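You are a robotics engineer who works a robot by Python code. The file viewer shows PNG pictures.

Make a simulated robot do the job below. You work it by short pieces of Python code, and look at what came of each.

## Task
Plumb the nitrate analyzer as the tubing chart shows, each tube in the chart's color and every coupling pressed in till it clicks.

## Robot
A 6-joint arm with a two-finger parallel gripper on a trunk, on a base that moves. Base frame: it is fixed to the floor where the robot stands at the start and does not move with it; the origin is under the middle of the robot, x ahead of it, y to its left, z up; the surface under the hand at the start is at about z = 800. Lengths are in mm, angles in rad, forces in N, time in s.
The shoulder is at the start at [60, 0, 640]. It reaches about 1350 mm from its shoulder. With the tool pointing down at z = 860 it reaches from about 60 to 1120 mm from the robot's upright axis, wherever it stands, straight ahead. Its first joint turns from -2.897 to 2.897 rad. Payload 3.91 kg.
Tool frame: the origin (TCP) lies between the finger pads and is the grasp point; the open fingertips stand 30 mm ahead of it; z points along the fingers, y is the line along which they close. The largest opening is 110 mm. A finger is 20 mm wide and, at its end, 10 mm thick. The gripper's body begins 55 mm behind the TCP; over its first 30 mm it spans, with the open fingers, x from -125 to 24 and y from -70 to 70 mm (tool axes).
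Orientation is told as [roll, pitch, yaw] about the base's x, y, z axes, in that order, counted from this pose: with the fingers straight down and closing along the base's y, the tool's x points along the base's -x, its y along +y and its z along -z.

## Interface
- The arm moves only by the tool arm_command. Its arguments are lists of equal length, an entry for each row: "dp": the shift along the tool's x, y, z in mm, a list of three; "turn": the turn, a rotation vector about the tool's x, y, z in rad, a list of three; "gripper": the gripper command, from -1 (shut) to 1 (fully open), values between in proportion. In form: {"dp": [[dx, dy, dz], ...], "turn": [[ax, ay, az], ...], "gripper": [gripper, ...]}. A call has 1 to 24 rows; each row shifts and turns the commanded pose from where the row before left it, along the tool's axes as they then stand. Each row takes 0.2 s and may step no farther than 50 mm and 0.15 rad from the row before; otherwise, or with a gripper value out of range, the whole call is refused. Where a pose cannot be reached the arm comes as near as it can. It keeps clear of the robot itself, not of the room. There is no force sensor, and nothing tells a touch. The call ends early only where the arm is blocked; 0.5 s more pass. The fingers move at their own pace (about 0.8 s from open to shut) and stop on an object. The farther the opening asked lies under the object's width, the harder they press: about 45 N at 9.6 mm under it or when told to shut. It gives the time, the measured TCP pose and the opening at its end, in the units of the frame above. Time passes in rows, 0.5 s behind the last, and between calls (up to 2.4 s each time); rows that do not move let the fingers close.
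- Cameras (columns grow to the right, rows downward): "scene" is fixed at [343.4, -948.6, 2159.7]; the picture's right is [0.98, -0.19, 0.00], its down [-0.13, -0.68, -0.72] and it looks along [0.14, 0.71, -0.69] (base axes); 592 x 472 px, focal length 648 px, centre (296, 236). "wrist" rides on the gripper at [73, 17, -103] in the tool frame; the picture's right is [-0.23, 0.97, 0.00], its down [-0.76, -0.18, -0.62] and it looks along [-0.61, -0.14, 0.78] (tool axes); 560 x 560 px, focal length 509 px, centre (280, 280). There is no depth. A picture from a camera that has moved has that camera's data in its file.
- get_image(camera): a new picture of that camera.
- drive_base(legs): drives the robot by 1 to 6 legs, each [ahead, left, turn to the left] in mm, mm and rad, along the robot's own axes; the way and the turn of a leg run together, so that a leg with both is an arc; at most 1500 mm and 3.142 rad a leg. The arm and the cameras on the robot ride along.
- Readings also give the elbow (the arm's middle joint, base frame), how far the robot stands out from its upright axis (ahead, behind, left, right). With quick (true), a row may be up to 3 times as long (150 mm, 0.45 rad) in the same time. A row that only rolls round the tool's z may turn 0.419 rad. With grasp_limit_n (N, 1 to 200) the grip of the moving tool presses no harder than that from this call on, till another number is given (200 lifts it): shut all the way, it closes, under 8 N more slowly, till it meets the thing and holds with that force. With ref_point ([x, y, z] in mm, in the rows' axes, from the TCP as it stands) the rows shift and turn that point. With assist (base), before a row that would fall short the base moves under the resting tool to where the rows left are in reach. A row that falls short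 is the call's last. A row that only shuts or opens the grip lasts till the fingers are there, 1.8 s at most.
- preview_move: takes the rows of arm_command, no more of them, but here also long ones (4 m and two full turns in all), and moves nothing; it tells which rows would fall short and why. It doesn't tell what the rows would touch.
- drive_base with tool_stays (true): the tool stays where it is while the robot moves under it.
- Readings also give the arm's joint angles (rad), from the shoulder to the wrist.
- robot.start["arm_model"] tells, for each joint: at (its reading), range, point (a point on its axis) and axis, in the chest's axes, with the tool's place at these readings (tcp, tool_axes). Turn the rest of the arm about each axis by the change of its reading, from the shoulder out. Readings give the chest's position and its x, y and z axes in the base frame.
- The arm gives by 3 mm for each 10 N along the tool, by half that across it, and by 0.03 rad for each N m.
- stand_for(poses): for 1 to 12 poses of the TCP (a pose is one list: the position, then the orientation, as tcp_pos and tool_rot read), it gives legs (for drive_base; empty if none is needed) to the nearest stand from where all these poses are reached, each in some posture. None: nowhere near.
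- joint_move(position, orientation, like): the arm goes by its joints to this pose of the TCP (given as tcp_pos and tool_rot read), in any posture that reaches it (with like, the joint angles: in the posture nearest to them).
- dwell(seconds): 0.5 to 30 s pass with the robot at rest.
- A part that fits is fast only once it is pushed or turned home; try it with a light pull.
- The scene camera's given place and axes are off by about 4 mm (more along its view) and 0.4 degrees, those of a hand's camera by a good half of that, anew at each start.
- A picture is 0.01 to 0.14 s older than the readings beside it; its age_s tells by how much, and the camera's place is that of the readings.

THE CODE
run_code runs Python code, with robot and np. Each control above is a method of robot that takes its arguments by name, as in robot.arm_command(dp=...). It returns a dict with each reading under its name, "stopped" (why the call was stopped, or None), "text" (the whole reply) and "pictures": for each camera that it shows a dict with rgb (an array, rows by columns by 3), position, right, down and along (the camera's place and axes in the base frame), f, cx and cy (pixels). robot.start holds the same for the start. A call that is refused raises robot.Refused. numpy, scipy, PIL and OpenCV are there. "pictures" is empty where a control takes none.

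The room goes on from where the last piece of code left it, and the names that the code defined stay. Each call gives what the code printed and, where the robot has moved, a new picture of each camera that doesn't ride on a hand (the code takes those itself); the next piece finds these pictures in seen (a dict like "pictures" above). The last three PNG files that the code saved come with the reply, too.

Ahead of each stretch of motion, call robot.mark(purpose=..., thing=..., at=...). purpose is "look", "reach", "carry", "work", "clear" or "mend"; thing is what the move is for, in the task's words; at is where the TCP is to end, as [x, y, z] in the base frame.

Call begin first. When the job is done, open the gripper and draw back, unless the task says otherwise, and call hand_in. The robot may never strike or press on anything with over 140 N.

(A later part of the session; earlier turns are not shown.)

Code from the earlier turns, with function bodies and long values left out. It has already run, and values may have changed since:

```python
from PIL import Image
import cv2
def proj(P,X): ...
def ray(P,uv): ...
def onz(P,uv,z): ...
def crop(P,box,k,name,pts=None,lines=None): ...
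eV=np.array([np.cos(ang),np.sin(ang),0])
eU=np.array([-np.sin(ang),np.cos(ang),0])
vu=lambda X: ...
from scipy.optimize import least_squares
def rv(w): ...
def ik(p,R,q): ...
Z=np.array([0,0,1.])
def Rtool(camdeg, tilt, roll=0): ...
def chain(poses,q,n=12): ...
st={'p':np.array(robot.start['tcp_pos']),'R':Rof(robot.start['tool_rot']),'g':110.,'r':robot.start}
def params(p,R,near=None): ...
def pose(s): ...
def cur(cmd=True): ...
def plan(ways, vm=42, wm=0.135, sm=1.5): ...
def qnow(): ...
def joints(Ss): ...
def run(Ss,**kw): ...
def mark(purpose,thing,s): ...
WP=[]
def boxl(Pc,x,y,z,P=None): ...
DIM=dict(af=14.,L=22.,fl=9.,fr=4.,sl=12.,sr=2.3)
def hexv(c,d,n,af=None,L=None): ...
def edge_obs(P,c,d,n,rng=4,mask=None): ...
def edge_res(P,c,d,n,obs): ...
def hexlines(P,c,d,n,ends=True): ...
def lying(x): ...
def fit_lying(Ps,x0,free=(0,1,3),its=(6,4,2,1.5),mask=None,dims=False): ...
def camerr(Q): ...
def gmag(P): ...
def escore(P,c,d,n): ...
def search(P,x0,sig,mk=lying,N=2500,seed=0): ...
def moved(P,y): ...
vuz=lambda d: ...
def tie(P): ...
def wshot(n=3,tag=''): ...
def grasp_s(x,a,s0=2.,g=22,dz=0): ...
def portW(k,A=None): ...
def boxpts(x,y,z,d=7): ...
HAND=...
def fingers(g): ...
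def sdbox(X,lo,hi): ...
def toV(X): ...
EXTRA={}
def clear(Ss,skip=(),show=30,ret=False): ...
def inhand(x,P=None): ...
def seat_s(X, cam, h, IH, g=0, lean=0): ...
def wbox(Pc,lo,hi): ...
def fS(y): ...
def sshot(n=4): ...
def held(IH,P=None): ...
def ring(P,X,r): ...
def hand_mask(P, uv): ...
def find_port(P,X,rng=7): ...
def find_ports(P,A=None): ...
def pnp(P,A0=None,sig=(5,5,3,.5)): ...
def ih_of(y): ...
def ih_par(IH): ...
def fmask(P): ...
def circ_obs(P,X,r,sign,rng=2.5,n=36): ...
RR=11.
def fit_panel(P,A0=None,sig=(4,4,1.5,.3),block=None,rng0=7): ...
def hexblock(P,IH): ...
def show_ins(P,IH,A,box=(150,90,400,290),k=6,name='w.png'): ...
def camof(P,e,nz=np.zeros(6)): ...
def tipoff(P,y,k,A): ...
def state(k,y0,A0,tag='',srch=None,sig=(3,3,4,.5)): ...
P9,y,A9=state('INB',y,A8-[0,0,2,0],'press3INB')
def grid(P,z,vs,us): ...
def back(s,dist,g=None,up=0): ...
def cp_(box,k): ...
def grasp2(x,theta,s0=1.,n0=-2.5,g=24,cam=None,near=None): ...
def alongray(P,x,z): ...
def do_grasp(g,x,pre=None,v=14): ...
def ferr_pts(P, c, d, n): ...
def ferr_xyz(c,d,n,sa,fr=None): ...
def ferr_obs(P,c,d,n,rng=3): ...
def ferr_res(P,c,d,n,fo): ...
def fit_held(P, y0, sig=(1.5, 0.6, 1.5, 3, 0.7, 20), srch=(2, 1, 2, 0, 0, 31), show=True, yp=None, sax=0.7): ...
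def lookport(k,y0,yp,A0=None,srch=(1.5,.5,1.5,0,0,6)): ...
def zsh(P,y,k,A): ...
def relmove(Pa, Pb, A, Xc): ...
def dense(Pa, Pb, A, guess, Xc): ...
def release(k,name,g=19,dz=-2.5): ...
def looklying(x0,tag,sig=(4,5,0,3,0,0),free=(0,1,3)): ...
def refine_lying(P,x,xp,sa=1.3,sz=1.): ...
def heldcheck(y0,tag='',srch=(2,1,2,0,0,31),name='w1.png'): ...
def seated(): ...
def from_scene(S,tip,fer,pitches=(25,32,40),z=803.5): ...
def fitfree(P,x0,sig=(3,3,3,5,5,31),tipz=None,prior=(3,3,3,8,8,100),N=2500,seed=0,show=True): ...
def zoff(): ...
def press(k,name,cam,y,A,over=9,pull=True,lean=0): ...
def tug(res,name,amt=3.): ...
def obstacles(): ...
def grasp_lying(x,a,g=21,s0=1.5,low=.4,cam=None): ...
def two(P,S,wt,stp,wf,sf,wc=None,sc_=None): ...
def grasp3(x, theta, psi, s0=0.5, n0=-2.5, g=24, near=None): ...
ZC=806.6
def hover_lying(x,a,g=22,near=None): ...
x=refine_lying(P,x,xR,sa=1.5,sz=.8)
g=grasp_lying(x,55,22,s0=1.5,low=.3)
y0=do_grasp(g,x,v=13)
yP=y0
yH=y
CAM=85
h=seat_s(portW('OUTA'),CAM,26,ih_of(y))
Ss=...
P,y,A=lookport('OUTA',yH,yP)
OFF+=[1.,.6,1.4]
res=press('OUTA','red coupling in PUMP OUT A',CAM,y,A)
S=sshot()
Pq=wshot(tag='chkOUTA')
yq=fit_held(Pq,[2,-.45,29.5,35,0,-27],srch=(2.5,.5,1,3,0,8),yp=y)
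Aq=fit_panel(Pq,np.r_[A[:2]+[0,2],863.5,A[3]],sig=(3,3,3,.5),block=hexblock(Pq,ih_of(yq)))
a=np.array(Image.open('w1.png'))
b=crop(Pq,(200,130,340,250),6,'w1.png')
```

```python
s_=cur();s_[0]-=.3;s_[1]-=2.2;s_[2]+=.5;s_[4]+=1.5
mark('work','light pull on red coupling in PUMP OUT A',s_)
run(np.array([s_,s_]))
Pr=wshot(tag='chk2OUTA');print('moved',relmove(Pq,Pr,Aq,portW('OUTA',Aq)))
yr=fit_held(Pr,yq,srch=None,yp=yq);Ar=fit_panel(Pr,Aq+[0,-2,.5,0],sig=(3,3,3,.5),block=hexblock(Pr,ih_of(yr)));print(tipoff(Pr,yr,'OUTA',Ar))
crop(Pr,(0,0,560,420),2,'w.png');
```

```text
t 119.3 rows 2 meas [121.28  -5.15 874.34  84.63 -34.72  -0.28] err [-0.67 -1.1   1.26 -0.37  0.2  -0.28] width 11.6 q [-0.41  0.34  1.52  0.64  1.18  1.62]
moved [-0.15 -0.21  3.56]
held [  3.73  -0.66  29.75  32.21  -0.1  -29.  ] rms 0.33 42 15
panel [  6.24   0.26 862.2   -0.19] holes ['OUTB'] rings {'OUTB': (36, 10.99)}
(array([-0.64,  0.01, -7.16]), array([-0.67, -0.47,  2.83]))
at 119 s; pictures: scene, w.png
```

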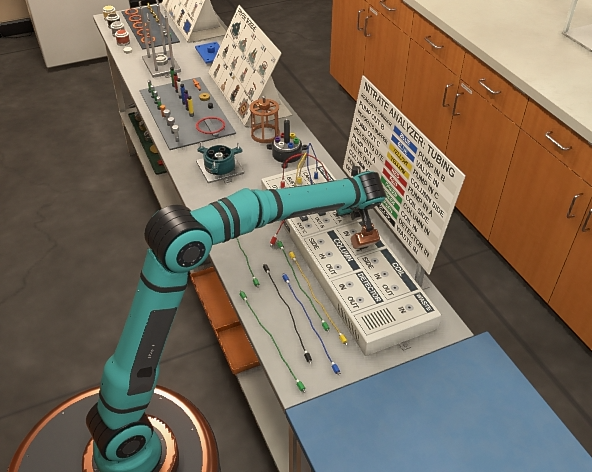

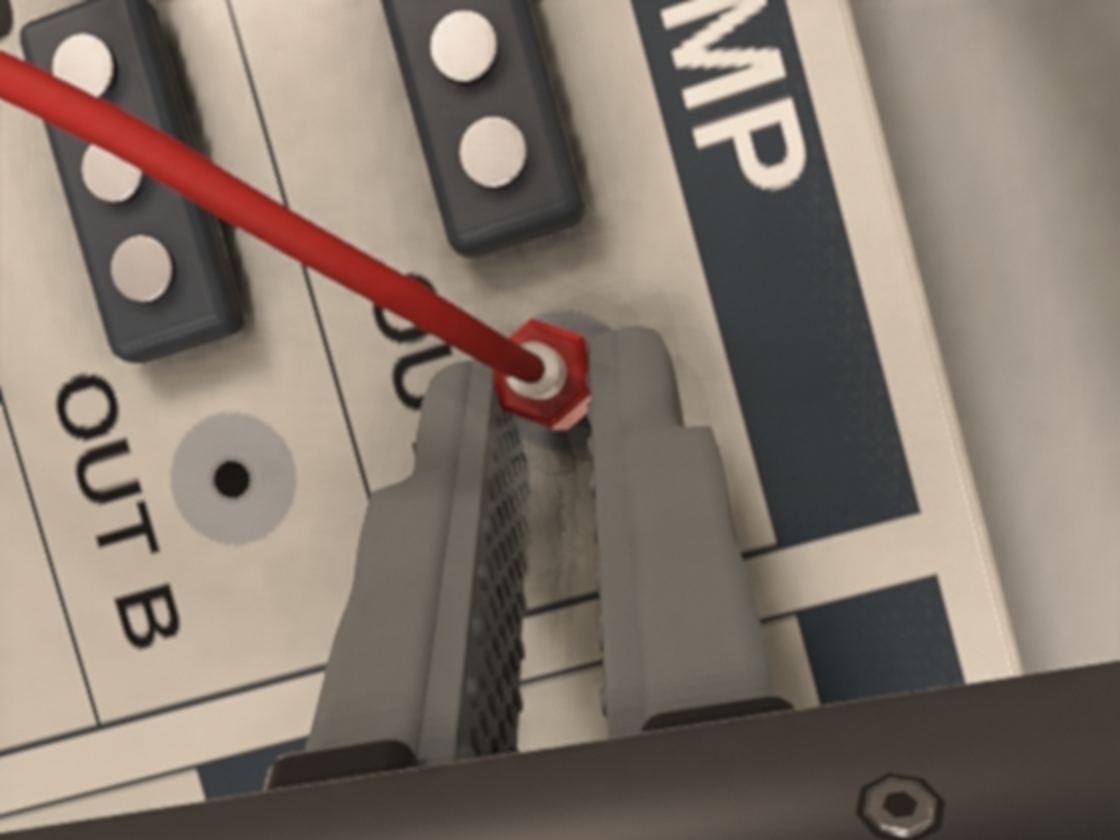

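```python
yH=yr;IH=ih_of(yr);X=portW('OUTA',Ar);X[2]=861.
h=seat_s(X,CAM,14,IH);u_=cur();u_[2]+=8
mark('mend','red coupling at PUMP OUT A',h)
run(plan([np.r_[u_,10],np.r_[h,10]],sm=1))
P,y,A=lookport('OUTA',yH,yr,A0=np.r_[Ar[:2],861.,Ar[3]])
```

```text
t 120.4 rows 3 meas [121.42  -4.29 885.56  84.9  -32.37  -0.24] err [-1.23 -1.09  2.36 -0.1  -0.16 -0.24] width 11.6 q [-0.41  0.34  1.49  0.58  1.2   1.66]
held [  3.85  -0.62  29.62  31.95  -0.08 -29.06] rms 0.39 42 11
panel [  5.56   0.32 861.67  -0.41] holes ['OUTB'] rings {'OUTA': (5, 11.02), 'OUTB': (36, 11.02), 'OUTC': (9, 11.01)}
tip, shoulder [0.73 0.51 3.51] [ 0.74  0.47 13.51]
at 120 s; pictures: scene, w.png, w1.png
```

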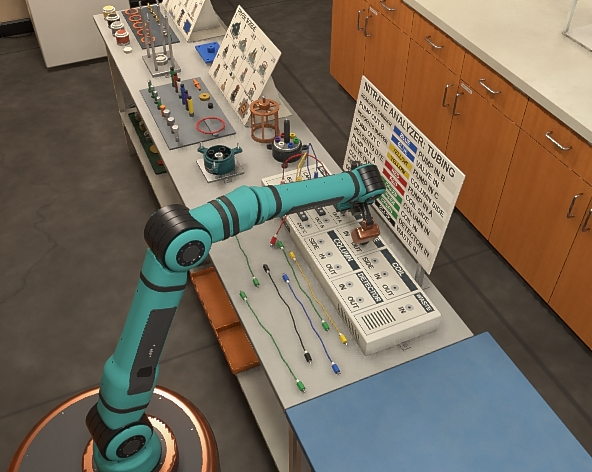

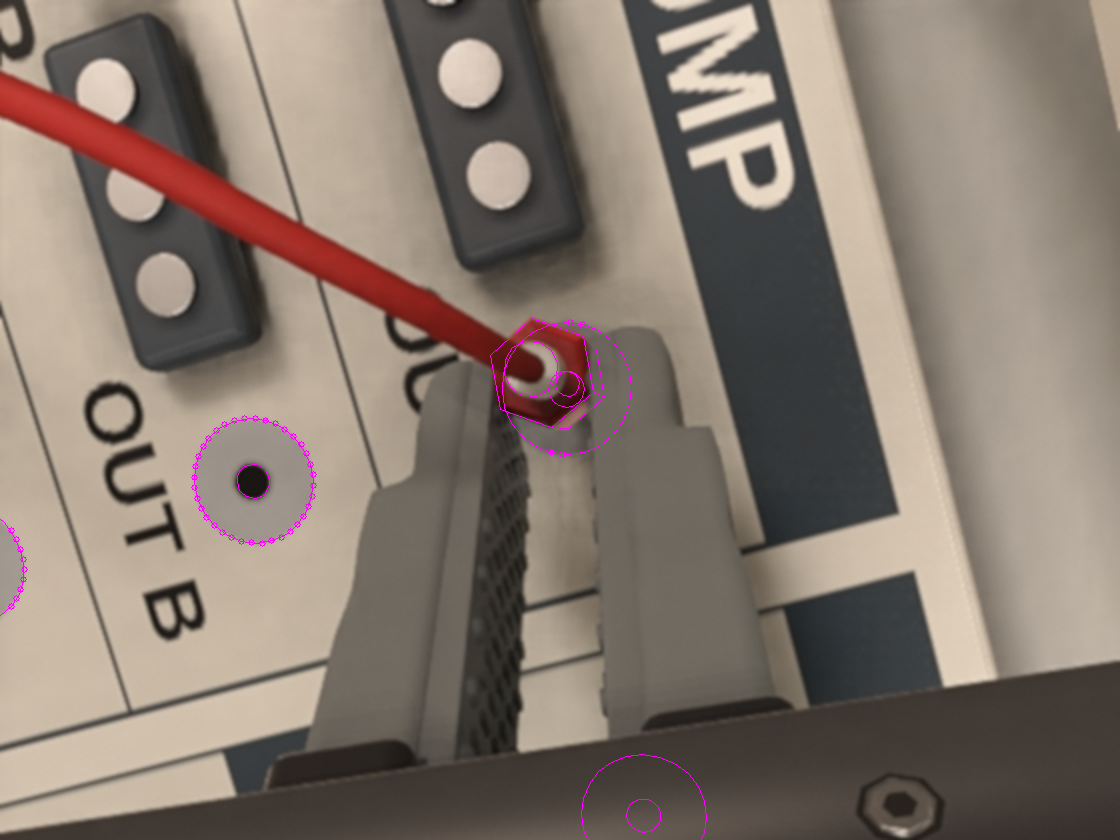

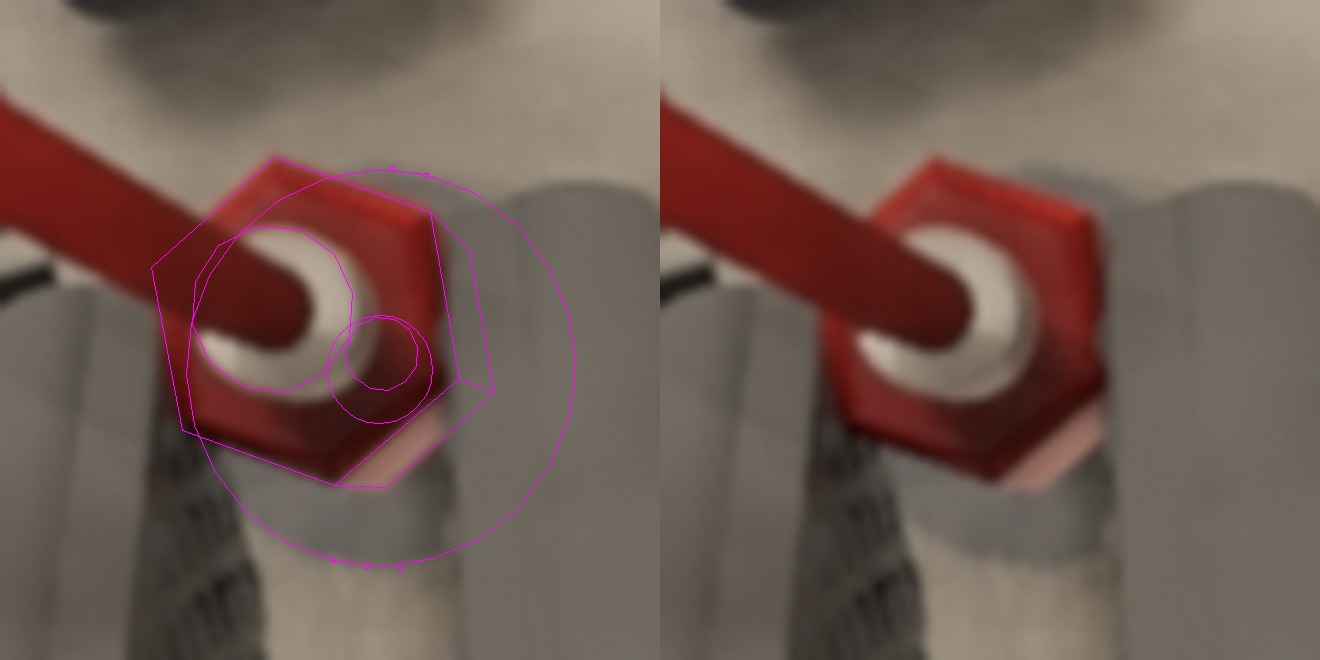

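```python
res=press('OUTA','red coupling in PUMP OUT A',CAM,y,A)
S=sshot(8)
a=crop(S,(335,205,400,265),12,'s.png',lines=boxl(S,(-125,-92),(-32,32),(-60,-112)));b=crop(S,(335,205,400,265),12,'s.png');Image.fromarray(np.hstack([a,b])).save('s.png')
```

```text
t 121.8 rows 6 meas [120.03  -4.43 868.89  84.87 -32.49  -0.19] err [-1.89 -0.8   8.99 -0.13 -0.53 -0.19] width 11.6 q [-0.41  0.35  1.51  0.59  1.18  1.64]
held [  3.92  -0.66  29.38  32.35  -0.27 -28.88] rms 0.35 44 16
panel [  5.8    0.21 853.99  -0.33] holes ['OUTB'] rings {'OUTA': (6, 11.01), 'OUTB': (36, 11.04)}
PRESSED shoulder by reading -1.3 by picture [ -0.39  -0.26 -11.89] [-0.34 -0.2  -1.89]
t 122.6 rows 3 meas [120.01  -4.27 868.99  84.94 -31.74   0.  ] err [-1.91 -0.64 -1.57 -0.06  0.21 -0.  ] width 11.6 q [-0.42  0.35  1.51  0.58  1.18  1.66]
PULLED: hand held down by 2.9, moved [ 0.04  0.09 -0.05]
at 123 s; pictures: scene, w.png, s.png
```

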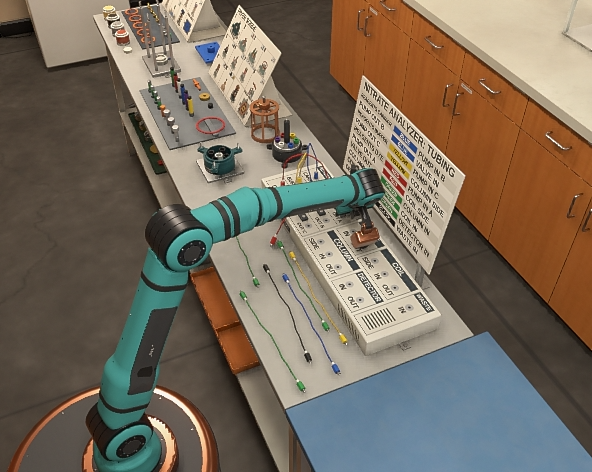

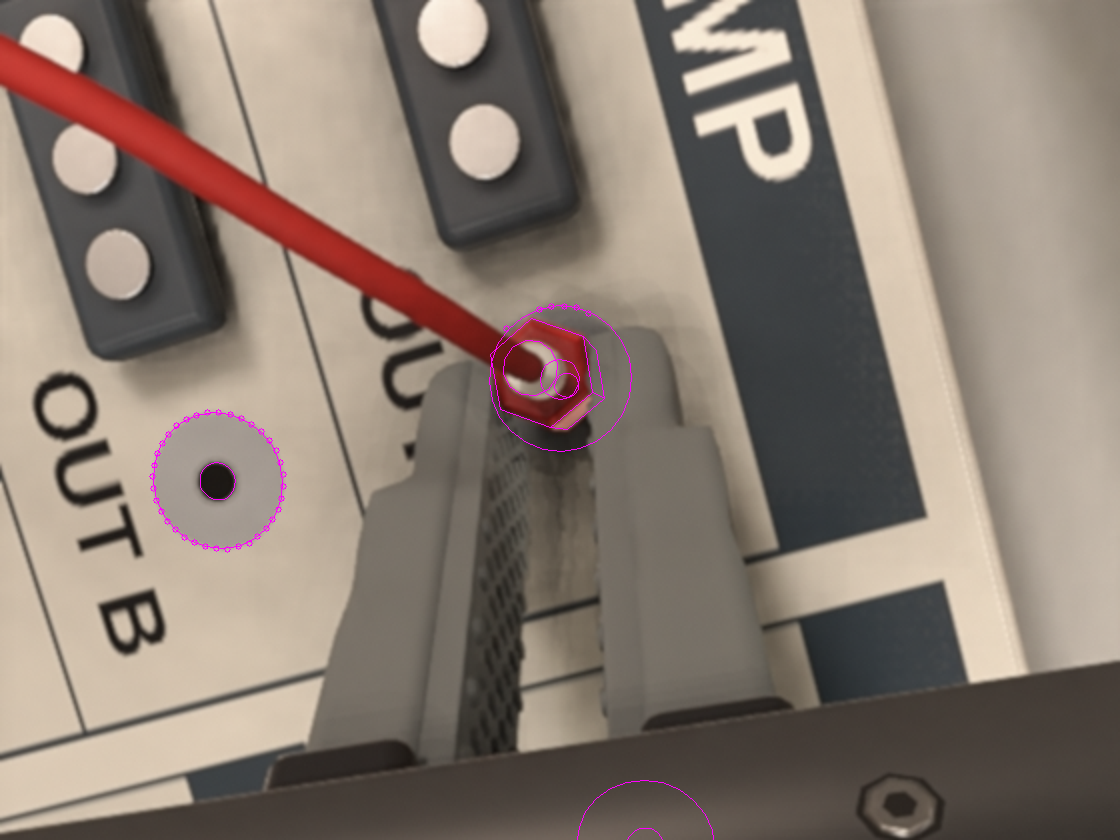

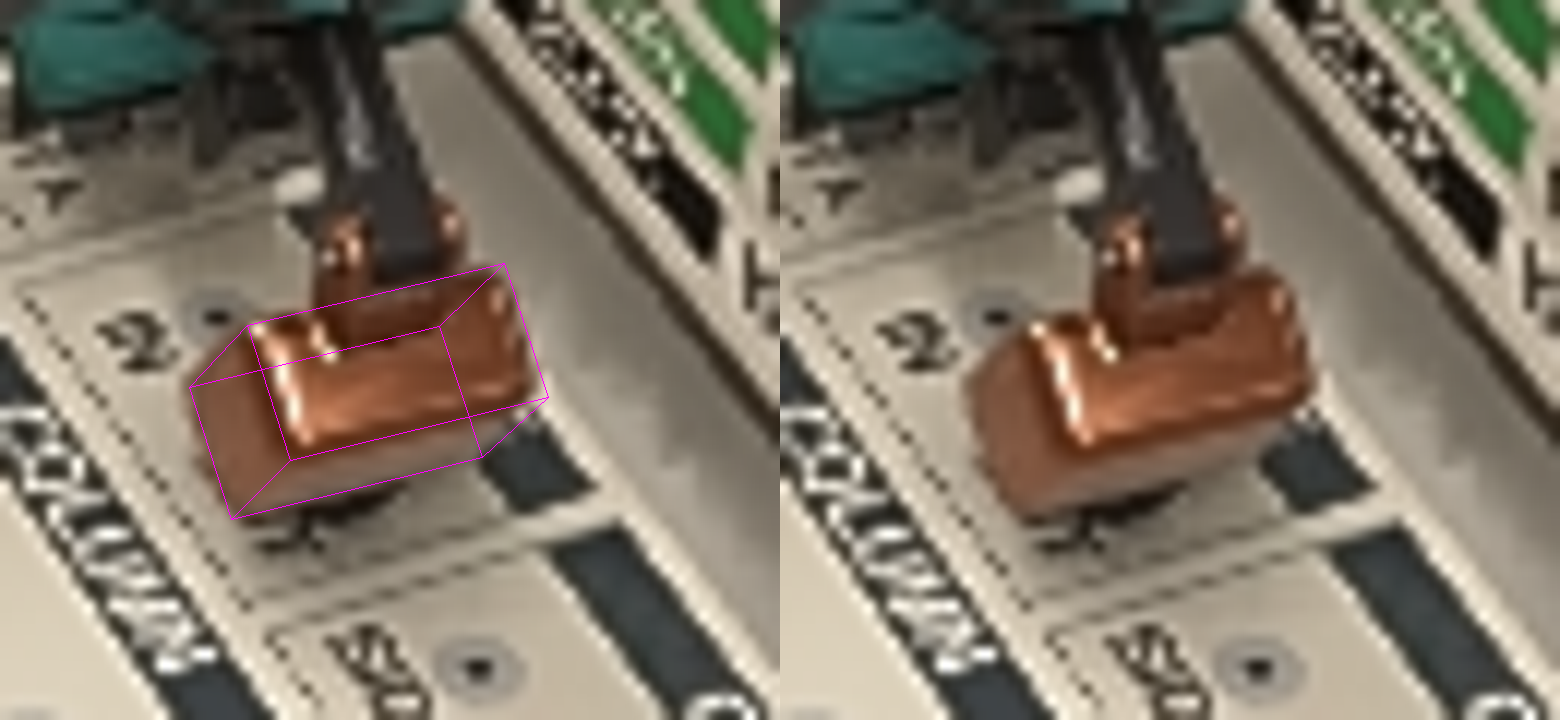

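```python
HAND['copper']=boxpts((-125,-92),(-32,32),(-48,-112))
def upright(X,v):
    # h, roll, lean v, lean u ; pivot at the port
    d=-(Z+np.radians(v[2])*eV+np.radians(v[3])*eU);d/=np.linalg.norm(d);n=eV-d*(d@eV);n/=np.linalg.norm(n);n=rv(d*np.radians(v[1]))@n
    return X-d*(v[0]+DIM['L']/2),d,n
def seatfit(P,k,A,tile=None):
    X=portW(k,A);hm=lambda Xx,uv:hand_mask(P,uv)
    v,sc=search(P,[0,0,0,0],[2,31,2,2],mk=lambda v:upright(X,v),N=500)
    hull=cv2.convexHull(proj(P,np.vstack(hexv(*upright(X,v)))).astype(np.float32))
    o=circ_obs(P,X,RR,1,2.,n=72);o=o[[cv2.pointPolygonTest(hull,(float(a),float(b)),True)<-3 for a,b in o]] if len(o) else o
    sh=np.zeros(2)
    if len(o)>12:
        Xo=onz(P,o,X[2]);sh=least_squares(lambda t:np.r_[(np.linalg.norm(Xo-X-t[0]*eV-t[1]*eU,axis=1)-RR)/.25,t/1.],[0,0],loss='cauchy').x;X=X+sh[0]*eV+sh[1]*eU
    v,sc=search(P,[0,0,0,0],[3,31,2,2],mk=lambda v:upright(X,v),N=700)
    for rng in(2.5,2,1.5):
        ob=edge_obs(P,*upright(X,v),rng=rng,mask=hm);fo=ferr_obs(P,*upright(X,v),rng=rng+1)
        s=least_squares(lambda w:np.r_[edge_res(P,*upright(X,w),ob)/.6,ferr_res(P,*upright(X,w),fo)/.6,w[2:]/2],v,loss='soft_l1');v=s.x
    obl=np.degrees(np.arccos(-ray(P,proj(P,X))[2]))
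    print('%-8s in %-12s height %.1f lean (%.1f,%.1f) ring pts %d shift %s view %.0f deg edges %d'%(k,P['tag'],v[0],v[2],v[3],len(o),sh,obl,len(ob)))
    c=proj(P,X+Z*10).astype(int);return crop(P,(c[0]-45,c[1]-45,c[0]+45,c[1]+45),4,'t.png',lines=hexlines(P,*upright(X,v),ends=False)+ring(P,X,RR))
byt={Q['tag']:Q for Q in WP};tiles=[]
for tg,k in[('hovINA','INB'),('pressINA','INB'),('hovINC','INB'),('hovINC','BUFFER'),('hovINC','DYE'),('hovBUFFER','CARRIER'),('hovBUFFER','DYE'),('hovDYE','CARRIER')]:
    tiles.append(seatfit(byt[tg],k,byt[tg]['A']))
Image.fromarray(np.vstack([np.hstack(tiles[:4]),np.hstack(tiles[4:])])).save('t.png')
clear(params(P9['cp'],P9['cR']).tolist()[:2]+[868.0,36,-37,0,0],show=10)
```

```text
INB      in hovINA       height 2.5 lean (-0.9,3.1) ring pts 47 shift [0.29 0.06] view 22 deg edges 63
INB      in pressINA     height 2.5 lean (-1.1,3.2) ring pts 52 shift [-0.36  0.15] view 26 deg edges 86
INB      in hovINC       height 1.1 lean (0.2,2.9) ring pts 50 shift [ 0.15 -0.05] view 29 deg edges 75
BUFFER   in hovINC       height 0.6 lean (0.7,0.2) ring pts 52 shift [0.37 0.38] view 40 deg edges 66
DYE      in hovINC       height 0.8 lean (1.8,0.4) ring pts 50 shift [0.12 0.47] view 35 deg edges 62
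CARRIER  in hovBUFFER    height 1.5 lean (1.3,1.2) ring pts 49 shift [-0.71 -0.15] view 29 deg edges 70
DYE      in hovBUFFER    height -0.1 lean (1.6,-0.1) ring pts 39 shift [ 0.5  -0.62] view 16 deg edges 72
CARRIER  in hovDYE       height 1.1 lean (2.3,0.5) ring pts 51 shift [-0.29  0.05] view 42 deg edges 68
clear: [(-3.2, 'fing', 'INB', 0), (-2.3, 'copper', 'analyzer', 0), (0.8, 'fing', 'blk1', 0), (2.0, 'fing', 'analyzer', 0), (9.6, 'fing', 'INC', 0)]
at 123 s; pictures: t.png
```

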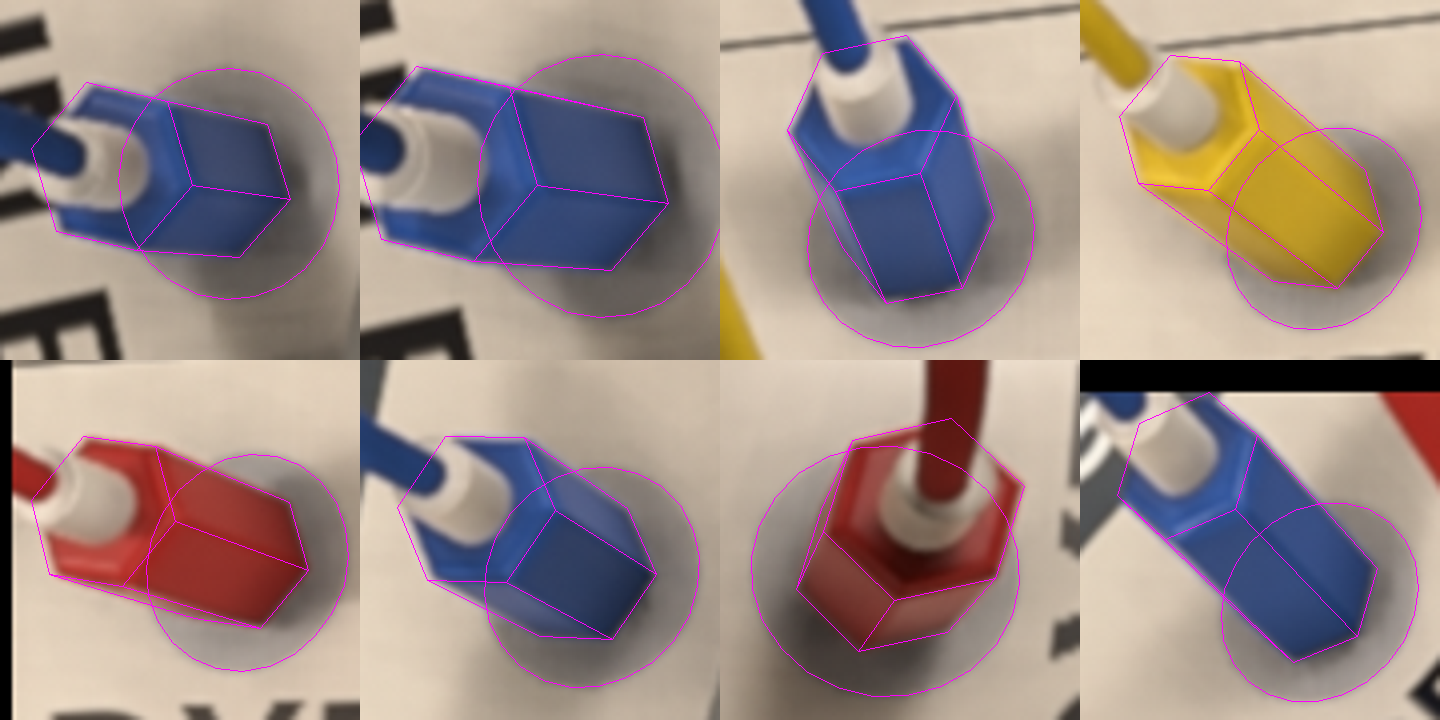

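```python
S=sshot(8);crop(S,(255,220,305,265),20,'s.png');
```

```text
at 123 s; pictures: s.png
```

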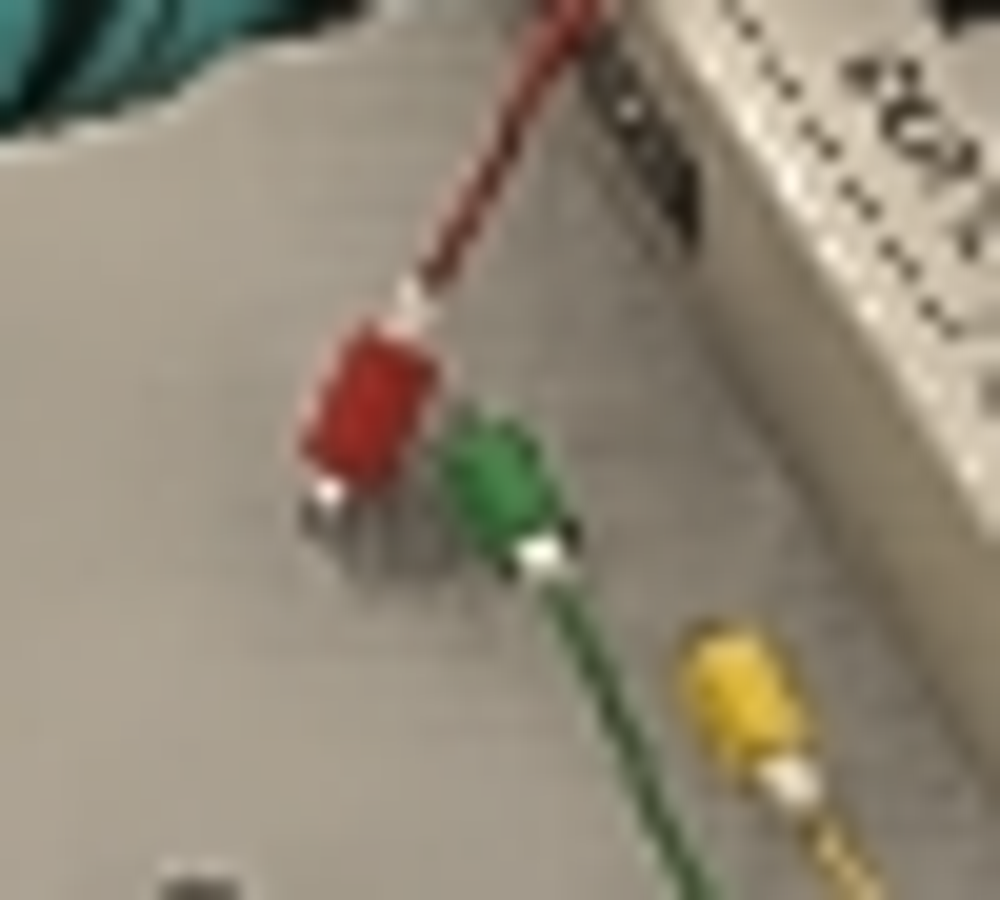

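```python
c_=cp_((255,220),20);xs=from_scene(S,c_(315,520),c_(425,285),pitches=(30,38,46,54),z=802.5)
G2a=vu(onz(S,c_(497,485),807));print('G2a',G2a,'Y2a',vu(onz(S,c_(742,700),807)))
EXTRA['G2a']=([G2a[0]-7,G2a[1]-11,800],[G2a[0]+7,G2a[1]+11,813]);EXTRA['G2as']=([G2a[0]-2,G2a[1]+11,800],[G2a[0]+2,G2a[1]+21,809])
x=xs[2]
for psi in(15,0,-10,-20,-30):
    g=grasp3(x,31,psi,n0=-1,g=20,near=60);q=chain([pose([-60,-30,960,60,0,0]),pose(g)],qnow())[-1];print(psi,g,q[3:],clear(g,show=12,ret=True))
```

```text
[-93.46  33.19 812.4  217.49  30.     0.  ] len 39.4
[-94.14  31.08 814.92 212.69  38.     0.  ] len 38.7
[-95.07  28.97 816.88 207.15  46.     0.  ] len 39.0
[-96.07  27.1  818.25 201.09  54.     0.  ] len 40.1
G2a [-80.84  14.52] Y2a [-65.85 -41.6 ]
15 [-94.65  28.9  815.85  16.24  12.01 -10.36  20.  ] [-0.12  1.43  3.45] [(2.6, 'fing', 'G2a', 0), (7.6, 'fing', 'G2as', 0), (9.2, 'fing', 'table', 0)]
0 [-94.74  29.14 815.83  27.15  13.     0.    20.  ] [0.   1.41 3.16] [(0.6, 'fing', 'G2a', 0), (4.7, 'fing', 'G2as', 0)]
-10 [-94.83  29.29 815.84  34.38  12.56   6.93  20.  ] [0.09 1.42 2.97] [(-1.7, 'fing', 'G2a', 0), (3.5, 'fing', 'G2as', 0), (10.3, 'fing', 'table', 0)]
-20 [-94.94  29.43 815.87  41.82  11.22  13.74  20.  ] [0.17 1.44 2.78] [(-2.8, 'fing', 'G2a', 0), (1.5, 'fing', 'G2as', 0), (8.2, 'fing', 'table', 0)]
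-30 [-95.06  29.54 815.92  49.7    8.91  20.32  20.  ] [0.24 1.48 2.6 ] [(-4.0, 'fing', 'G2a', 0), (0.6, 'fing', 'G2as', 0), (6.5, 'fing', 'table', 0), (9.6, 'fing', 'analyzer', 0), (11.7, 'palm', 'analyzer', 0)]
at 123 s; pictures: none, as the robot has not moved
```

```python
g=grasp3(x,31,-13,n0=-1,g=22,near=60);h=back(g,36)
so=release('OUTA','red coupling in PUMP OUT A',dz=-3);seated()
Ss=plan([np.r_[back(so,22),14],back(so,65,22,15),[-40,-45,975,60,-10,0,22],[-100,10,915,42,6,6,22],np.r_[h,22]]);print(len(Ss),joints(np.vstack([Ss,g]))[:,5].max());clear(Ss[2:],show=25)
mark('reach','free coupling of the red tube',g)
r=run(Ss)
P=wshot(tag='hovR1a');S=sshot()
x2=fitfree(P,x,sig=(4,4,3,10,8,31),tipz=800.4,prior=(4,4,3,10,8,100))
xg=fitfree(P,[-82,14,ZC,90,0,0],sig=(3,3,0,8,0,0),prior=(3,3,.5,8,.2,.2),show=False)
crop(P,(60,0,500,330),3,'w.png',lines=hexlines(P,*lying(xg)));
```

```text
t 123.4 rows 2 meas [121.17  -2.65 869.87  85.02 -32.03  -0.24] err [-0.75  0.98  2.31  0.02 -0.07 -0.24] width 18.6 q [-0.42  0.35  1.51  0.58  1.18  1.65]
16 2.913683909786193
clear: [(17.7, 'fing', 'analyzer', 13), (20.9, 'fing', 'OUTA', 0)]
t 126.9 rows 16 meas [-86.52  29.12 849.34  36.47  12.07   9.14] err [-1.07 -0.35 -1.26 -0.11 -0.18  0.15] width 21.7 q [-0.67  0.21  1.68  0.11  1.48  2.91]
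free [-97.    29.71 815.77 195.13  46.48   3.29] rms 0.37 38 0 score 4.08
free [-79.01  13.28 811.11  87.93   0.11  -0.03] rms 0.41 56 0 score 3.9
at 127 s; pictures: scene, w1.png, w.png
```

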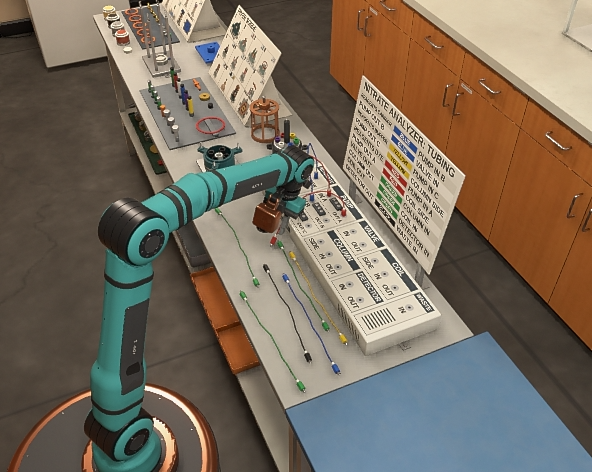

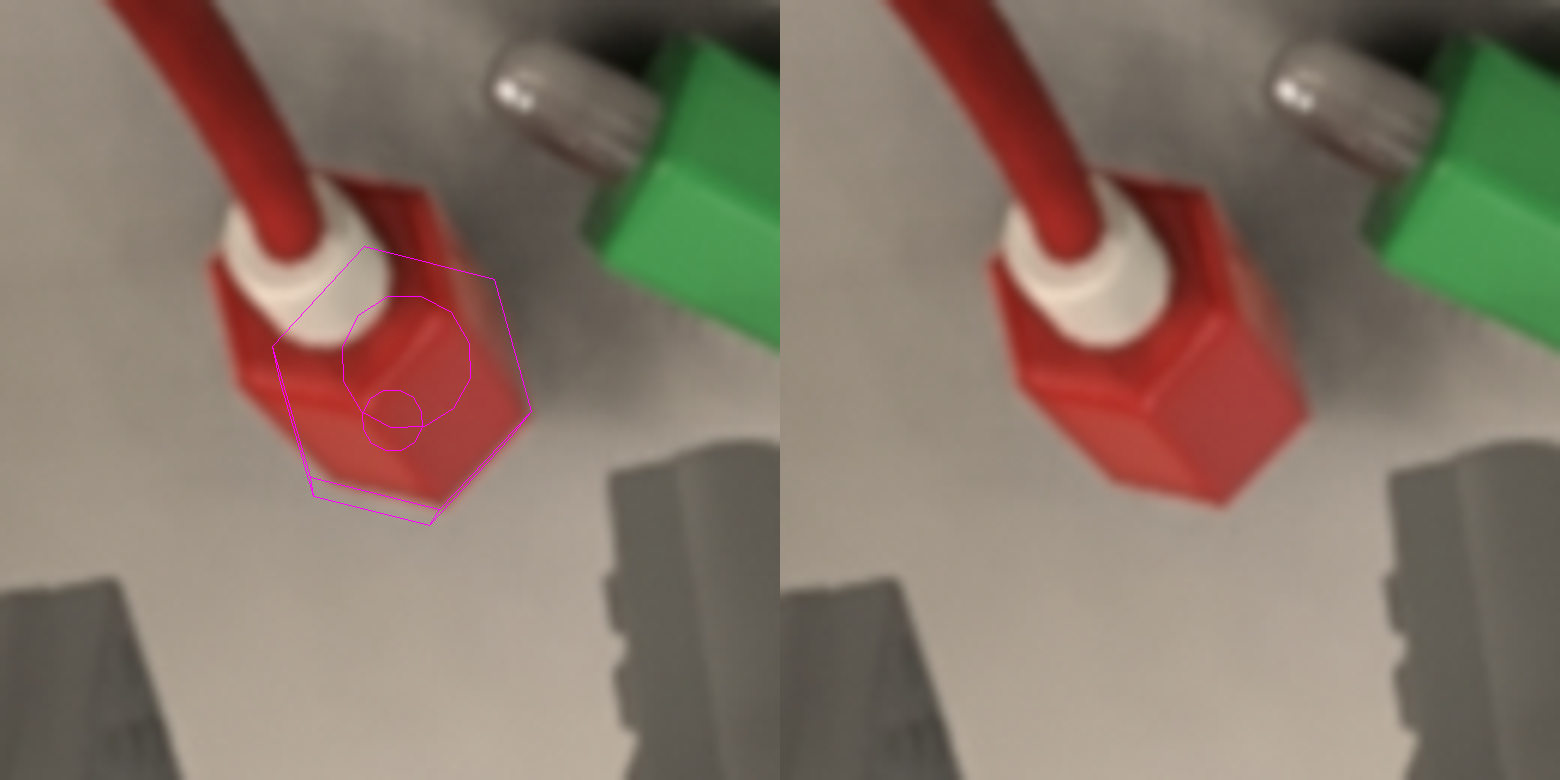

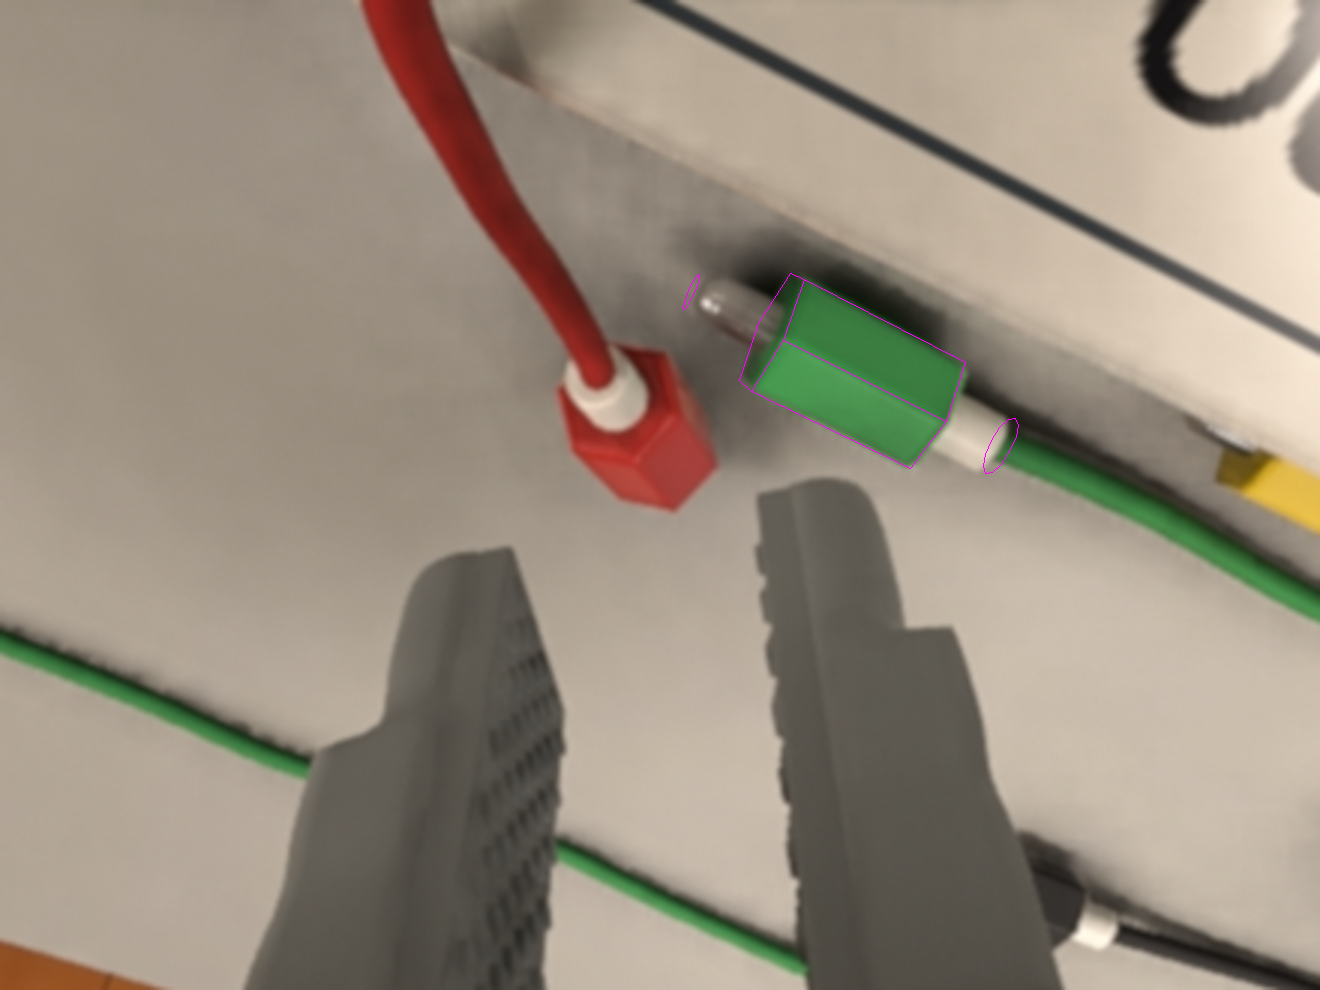

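```python
_escore=escore
def escore(P,c,d,n):
    im=P['rgb'];b=np.cross(d,n);C=P['position'];e=(C-c)-d*((C-c)@d);e/=np.linalg.norm(e)+1e-9;f=np.cross(d,e)
    Fp=[c-d*(DIM['L']/2+s)+3.1*(np.cos(a)*e+np.sin(a)*f) for s in(2.5,7) for a in(-.8,0,.8)]
    Hp=[c+d*s+5.8*(np.cos(a)*e+np.sin(a)*f) for s in(-8,0,8) for a in(-.7,0,.7)]
    q=np.clip(np.rint(proj(P,np.array(Fp+Hp))).astype(int),0,[im.shape[1]-1,im.shape[0]-1]);col=im[q[:,1],q[:,0]].astype(float)
    sat=(col.max(1)-col.min(1))/(col.max(1)+8);white=(sat<.3)&(col.min(1)>75)
    w=white[:6].mean() if d@(C-c)<10 else 1
    return _escore(P,c,d,n)+1.2*w+1.0*(~white[6:]).mean()
def zt(): return 801.9-(.6*(cur(False)[2]-cur()[2])+.4*1.2)
print(zt())
x2=fitfree(P,x,sig=(4,4,3,12,8,31),tipz=zt(),prior=(4,4,3,10,8,100),N=3500)
xg=alongray(P,xg,zt()+6.4);print(xg)
EXTRA['G2a']=([xg[0]-6.5,xg[1]-10.5,800],[xg[0]+6.5,xg[1]+10.5,xg[2]+6.3]);EXTRA['G2as']=([xg[0]-2.2,xg[1]+10,800],[xg[0]+2.2,xg[1]+20,xg[2]+2.2])
for psi in(5,0,-5,-10,-15):
    g=grasp3(x2,31,psi,n0=-1,g=20,near=60);q=chain([pose(g)],qnow())[-1];print(psi,g,q[3:],clear(g,show=8,ret=True))
```

```text
802.1736608346604
free [-95.03  32.15 814.73 215.25  35.55  16.58] rms 0.45 67 14 score 6.01
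[-80.6   12.47 808.57  87.93   0.11  -0.03]
5 [-94.84  32.17 813.63  32.34  23.35  -4.07  20.  ] [-0.08  1.59  3.14] [(-2.2, 'fing', 'G2a', 0), (-0.4, 'fing', 'G2as', 0), (2.6, 'cam', 'INC', 0), (7.3, 'fing', 'table', 0)]
0 [-94.89  32.25 813.62  35.25  23.45   0.    20.  ] [-0.04  1.59  3.05] [(-3.2, 'fing', 'G2a', 0), (-1.1, 'fing', 'G2as', 0), (2.1, 'cam', 'INC', 0)]
-5 [-94.94  32.32 813.63  38.16  23.35   4.07  20.  ] [-0.    1.59  2.96] [(-3.4, 'fing', 'G2a', 0), (-1.1, 'fing', 'G2as', 0), (1.5, 'cam', 'INC', 0), (7.3, 'fing', 'table', 0)]
-10 [-95.    32.38 813.63  41.1   23.03   8.12  20.  ] [0.04 1.6  2.88] [(-4.1, 'fing', 'G2a', 0), (-0.9, 'fing', 'G2as', 0), (1.1, 'cam', 'INC', 0), (5.9, 'fing', 'table', 0)]
-15 [-95.05  32.45 813.65  44.1   22.5   12.16  20.  ] [0.07 1.62 2.79] [(-4.6, 'fing', 'G2a', 0), (-1.0, 'fing', 'G2as', 0), (0.7, 'cam', 'INC', 0), (4.7, 'fing', 'table', 0), (5.2, 'palm', 'blk0', 0), (6.5, 'fing', 'analyzer', 0)]
at 127 s; pictures: w1.png
```

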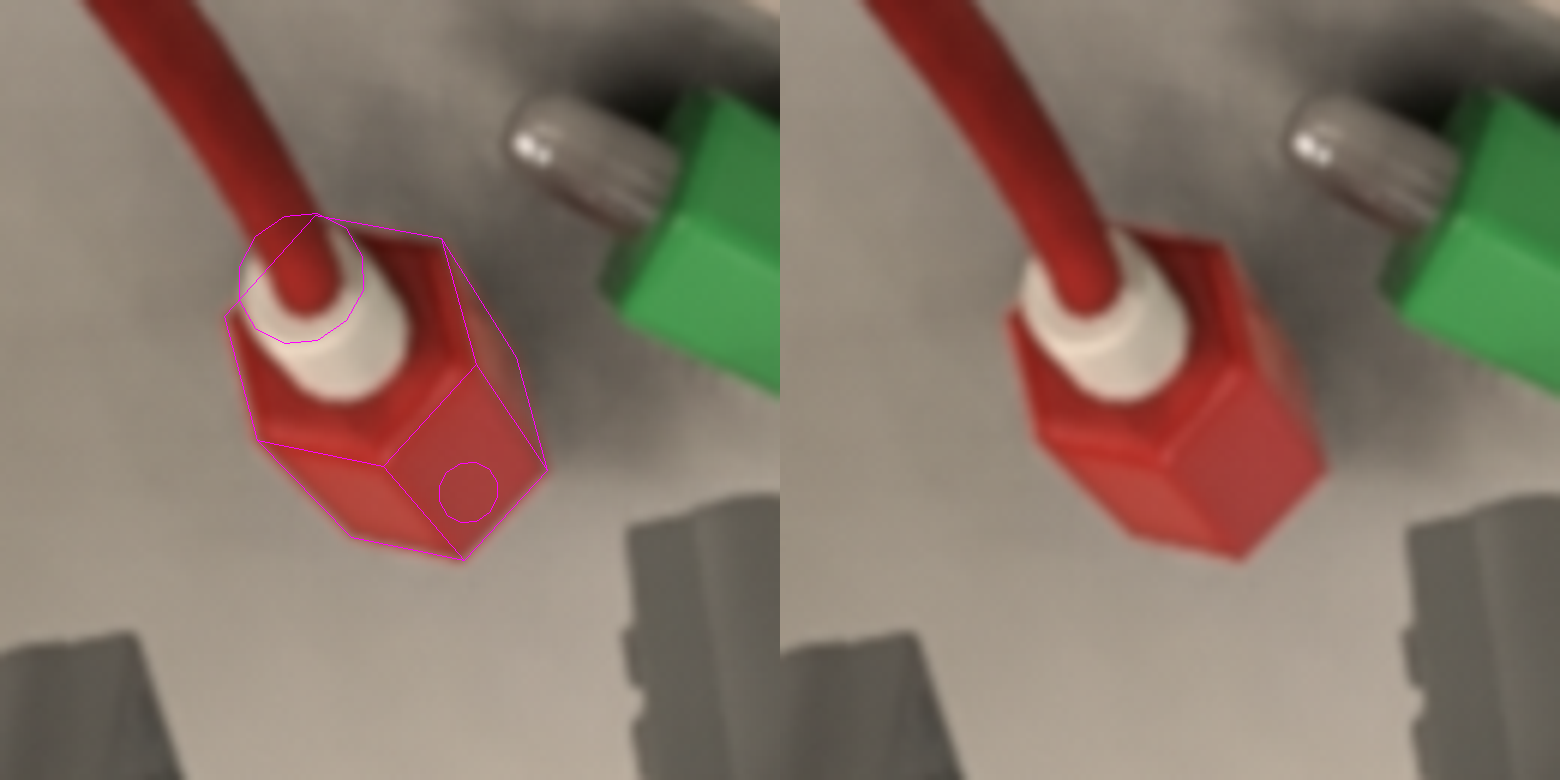

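```python
def grasp_opt(x,theta,cams,rolls,s0=.5,n0=-1.5,g=21,maxmis=13,skip=()):
    c,d,n=lying(list(x[:5])+[0]);out=[]
    for cam in cams:
        for roll in rolls:
            def dd(a):
                R=Rtool(cam,a,roll);dt=R.T@d;return np.degrees(np.arctan2(-dt[0],dt[2]))-theta
            a=least_squares(lambda t:dd(t[0]),[90-theta-x[4]]).x[0];R=Rtool(cam,a,roll);mis=np.degrees(np.arcsin(d@R[:,1]))
            if abs(mis)>maxmis: continue
            th=np.radians(theta);dn=R@np.array([-np.sin(th),0,np.cos(th)]);nn=R@np.array([-np.cos(th),0,-np.sin(th)]);t=c+s0*dn+n0*nn
            s=np.r_[vu(t),t[2],cam,a,roll,g];q=ik(*pose(s),qnow());cl=clear(s,show=15,ret=True,skip=skip)
            out.append((cl[0][0] if cl else 15,s,mis,q,cl))
    return out
o=grasp_opt(x2,32,range(32,46,3),range(-20,5,4),n0=-.5,g=21)
for m,s,mis,q,cl in sorted([t for t in o if abs(t[3][5])<2.97],key=lambda t:-t[0])[:6]: print(s,round(mis,1),q[3:],cl[:4])
```

```text
[-95.14  32.11 814.03  44.    21.8    4.    21.  ] -4.8 [-0.03  1.57  2.88] [(-2.3, 'fing', 'G2a', 0), (-1.2, 'fing', 'G2as', 0), (5.3, 'cam', 'INC', 0), (7.9, 'fing', 'table', 0)]
[-95.11  32.07 814.03  44.    22.13   0.    21.  ] -7.1 [-0.09  1.56  2.92] [(-2.4, 'fing', 'G2a', 0), (-0.5, 'fing', 'G2as', 0), (5.8, 'cam', 'INC', 0), (9.3, 'fing', 'table', 0)]
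[-95.12  32.07 814.03  41.    22.31   0.    21.  ] -4.7 [-0.07  1.56  2.97] [(-2.7, 'fing', 'G2a', 0), (-0.5, 'fing', 'G2as', 0), (4.9, 'cam', 'INC', 0), (9.2, 'fing', 'table', 0)]
[-95.15  32.11 814.03  41.    22.11   4.    21.  ] -2.3 [-0.02  1.57  2.92] [(-3.2, 'fing', 'G2a', 0), (-1.2, 'fing', 'G2as', 0), (4.6, 'cam', 'INC', 0), (7.8, 'fing', 'table', 0)]
[-95.15  32.11 814.03  38.    22.36   4.    21.  ] 0.1 [0.   1.58 2.96] [(-4.0, 'fing', 'G2a', 0), (-1.2, 'fing', 'G2as', 0), (4.1, 'cam', 'INC', 0), (7.8, 'fing', 'table', 0)]
at 127 s; pictures: none, as the robot has not moved
```

```python
m,g,mis,q,cl=grasp_opt(x2,32,[46],[-2],n0=-.5,g=21)[0];print(g,mis,q,cl)
g[:2]+=np.array([-.72,.69])*1.0
pre=g.copy();pre[:3]+=[-7,-6,7]
gc=g.copy();gc[6]=0
mark('reach','free coupling of the red tube',g)
run(np.vstack([plan([np.r_[pre,14],np.r_[g,9]],sm=1.2),gc,gc]))
y0=ih_par(inhand(x2));print(y0);y0[1]=-.45;yP=y0
P,y=heldcheck(y0,'heldR1a',name='h.png',srch=(2.5,1,2.5,3,0,31));yH=y
EXTRA.pop('G2a');EXTRA.pop('G2as')
CAM=80
h=seat_s(portW('KSIDE'),CAM,17,ih_of(y));print(h)
Ss=plan([np.r_[back(cur(),0,0,40),22],[-55,-45,915,55,-5,0,0],[60,-165,925,72,-26,0,0],np.r_[h[:2]+[-10,-4],h[2]+14,h[3:]],np.r_[h,18]]);print(len(Ss),joints(Ss)[-1]);clear(np.vstack([Ss,seat_s(portW('KSIDE'),CAM,0,ih_of(y))]))
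```

```text
[-95.09  32.05 814.03  46.    22.23  -2.    21.  ] -9.903018399771875 [-0.77  0.27  1.69 -0.13  1.55  2.92] [(-1.9, 'fing', 'G2a', 0), (-0.2, 'fing', 'G2as', 0), (6.8, 'cam', 'INC', 0), (8.5, 'fing', 'table', 0)]
t 129.1 rows 8 meas [-97.36  31.78 814.6   45.9   21.96  -2.23] err [-1.55 -0.96  0.57 -0.1  -0.27 -0.23] width 12.0 q [-0.77  0.27  1.69 -0.13  1.54  2.92]
[-0.14  1.   29.34 32.    0.   20.95]
held [ 0.85 -0.42 30.04 36.52  0.64 32.46] rms 0.39 35 16
[ 112.56 -204.6   886.93   80.    -36.52    0.      0.  ]
15 [-0.14  0.29  1.58  0.67  1.28  1.46]
clear: [(-1.8, 'copper', 'analyzer', 15), (4.0, 'fing', 'analyzer', 15), (12.9, 'cam', 'INC', 0), (14.8, 'fing', 'table', 0), (27.8, 'palm', 'blk0', 0)]
at 129 s; pictures: scene, h.png
```

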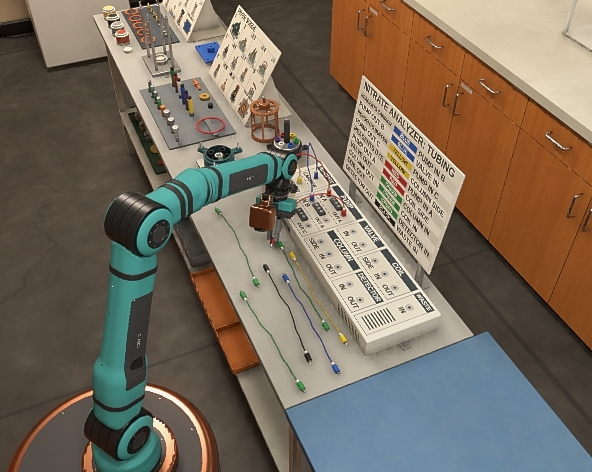

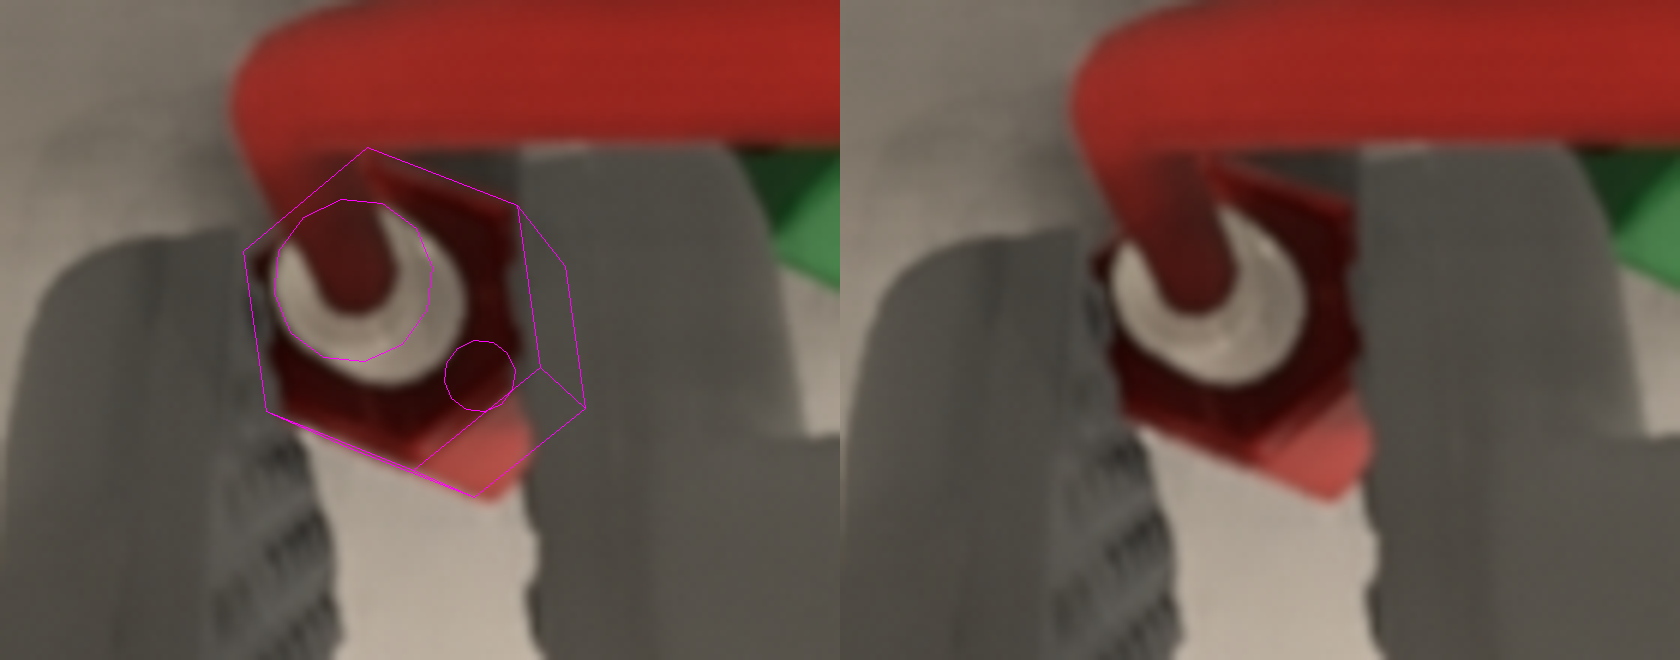

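```python
h=seat_s(portW('KSIDE'),CAM,18,ih_of(y),lean=2.5);h[2]+=1
Ss=plan([np.r_[back(cur(),0,0,40),22],[-55,-45,915,55,-5,0,0],[60,-165,925,72,-26,0,0],np.r_[h[:2]+[-10,-4],h[2]+14,h[3:]],np.r_[h,18]])
mark('carry','red tube coupling to COIL SIDE',h)
r=run(Ss)
P,y,A=lookport('KSIDE',yH,yP)
S=sshot();crop(S,(230,130,440,340),6,'s.png');
```

```text
t 132.8 rows 15 meas [ 109.57 -204.94  889.36   79.98  -34.09   -0.05] err [-3.06 -0.77  0.41 -0.02 -0.07 -0.05] width 12.0 q [-0.15  0.28  1.57  0.62  1.28  1.49]
held [ 0.84 -0.39 30.51 35.83  0.65 29.37] rms 0.53 35 12
panel [  7.43   0.64 861.3   -0.5 ] holes ['COUT'] rings {'VOUT': (22, 11.09), 'COUT': (26, 11.13), 'KSIDE': (5, 10.88)}
tip, shoulder [-2.1   1.49  7.31] [-2.15  1.82 17.3 ]
at 133 s; pictures: scene, w.png, w1.png, s.png
```

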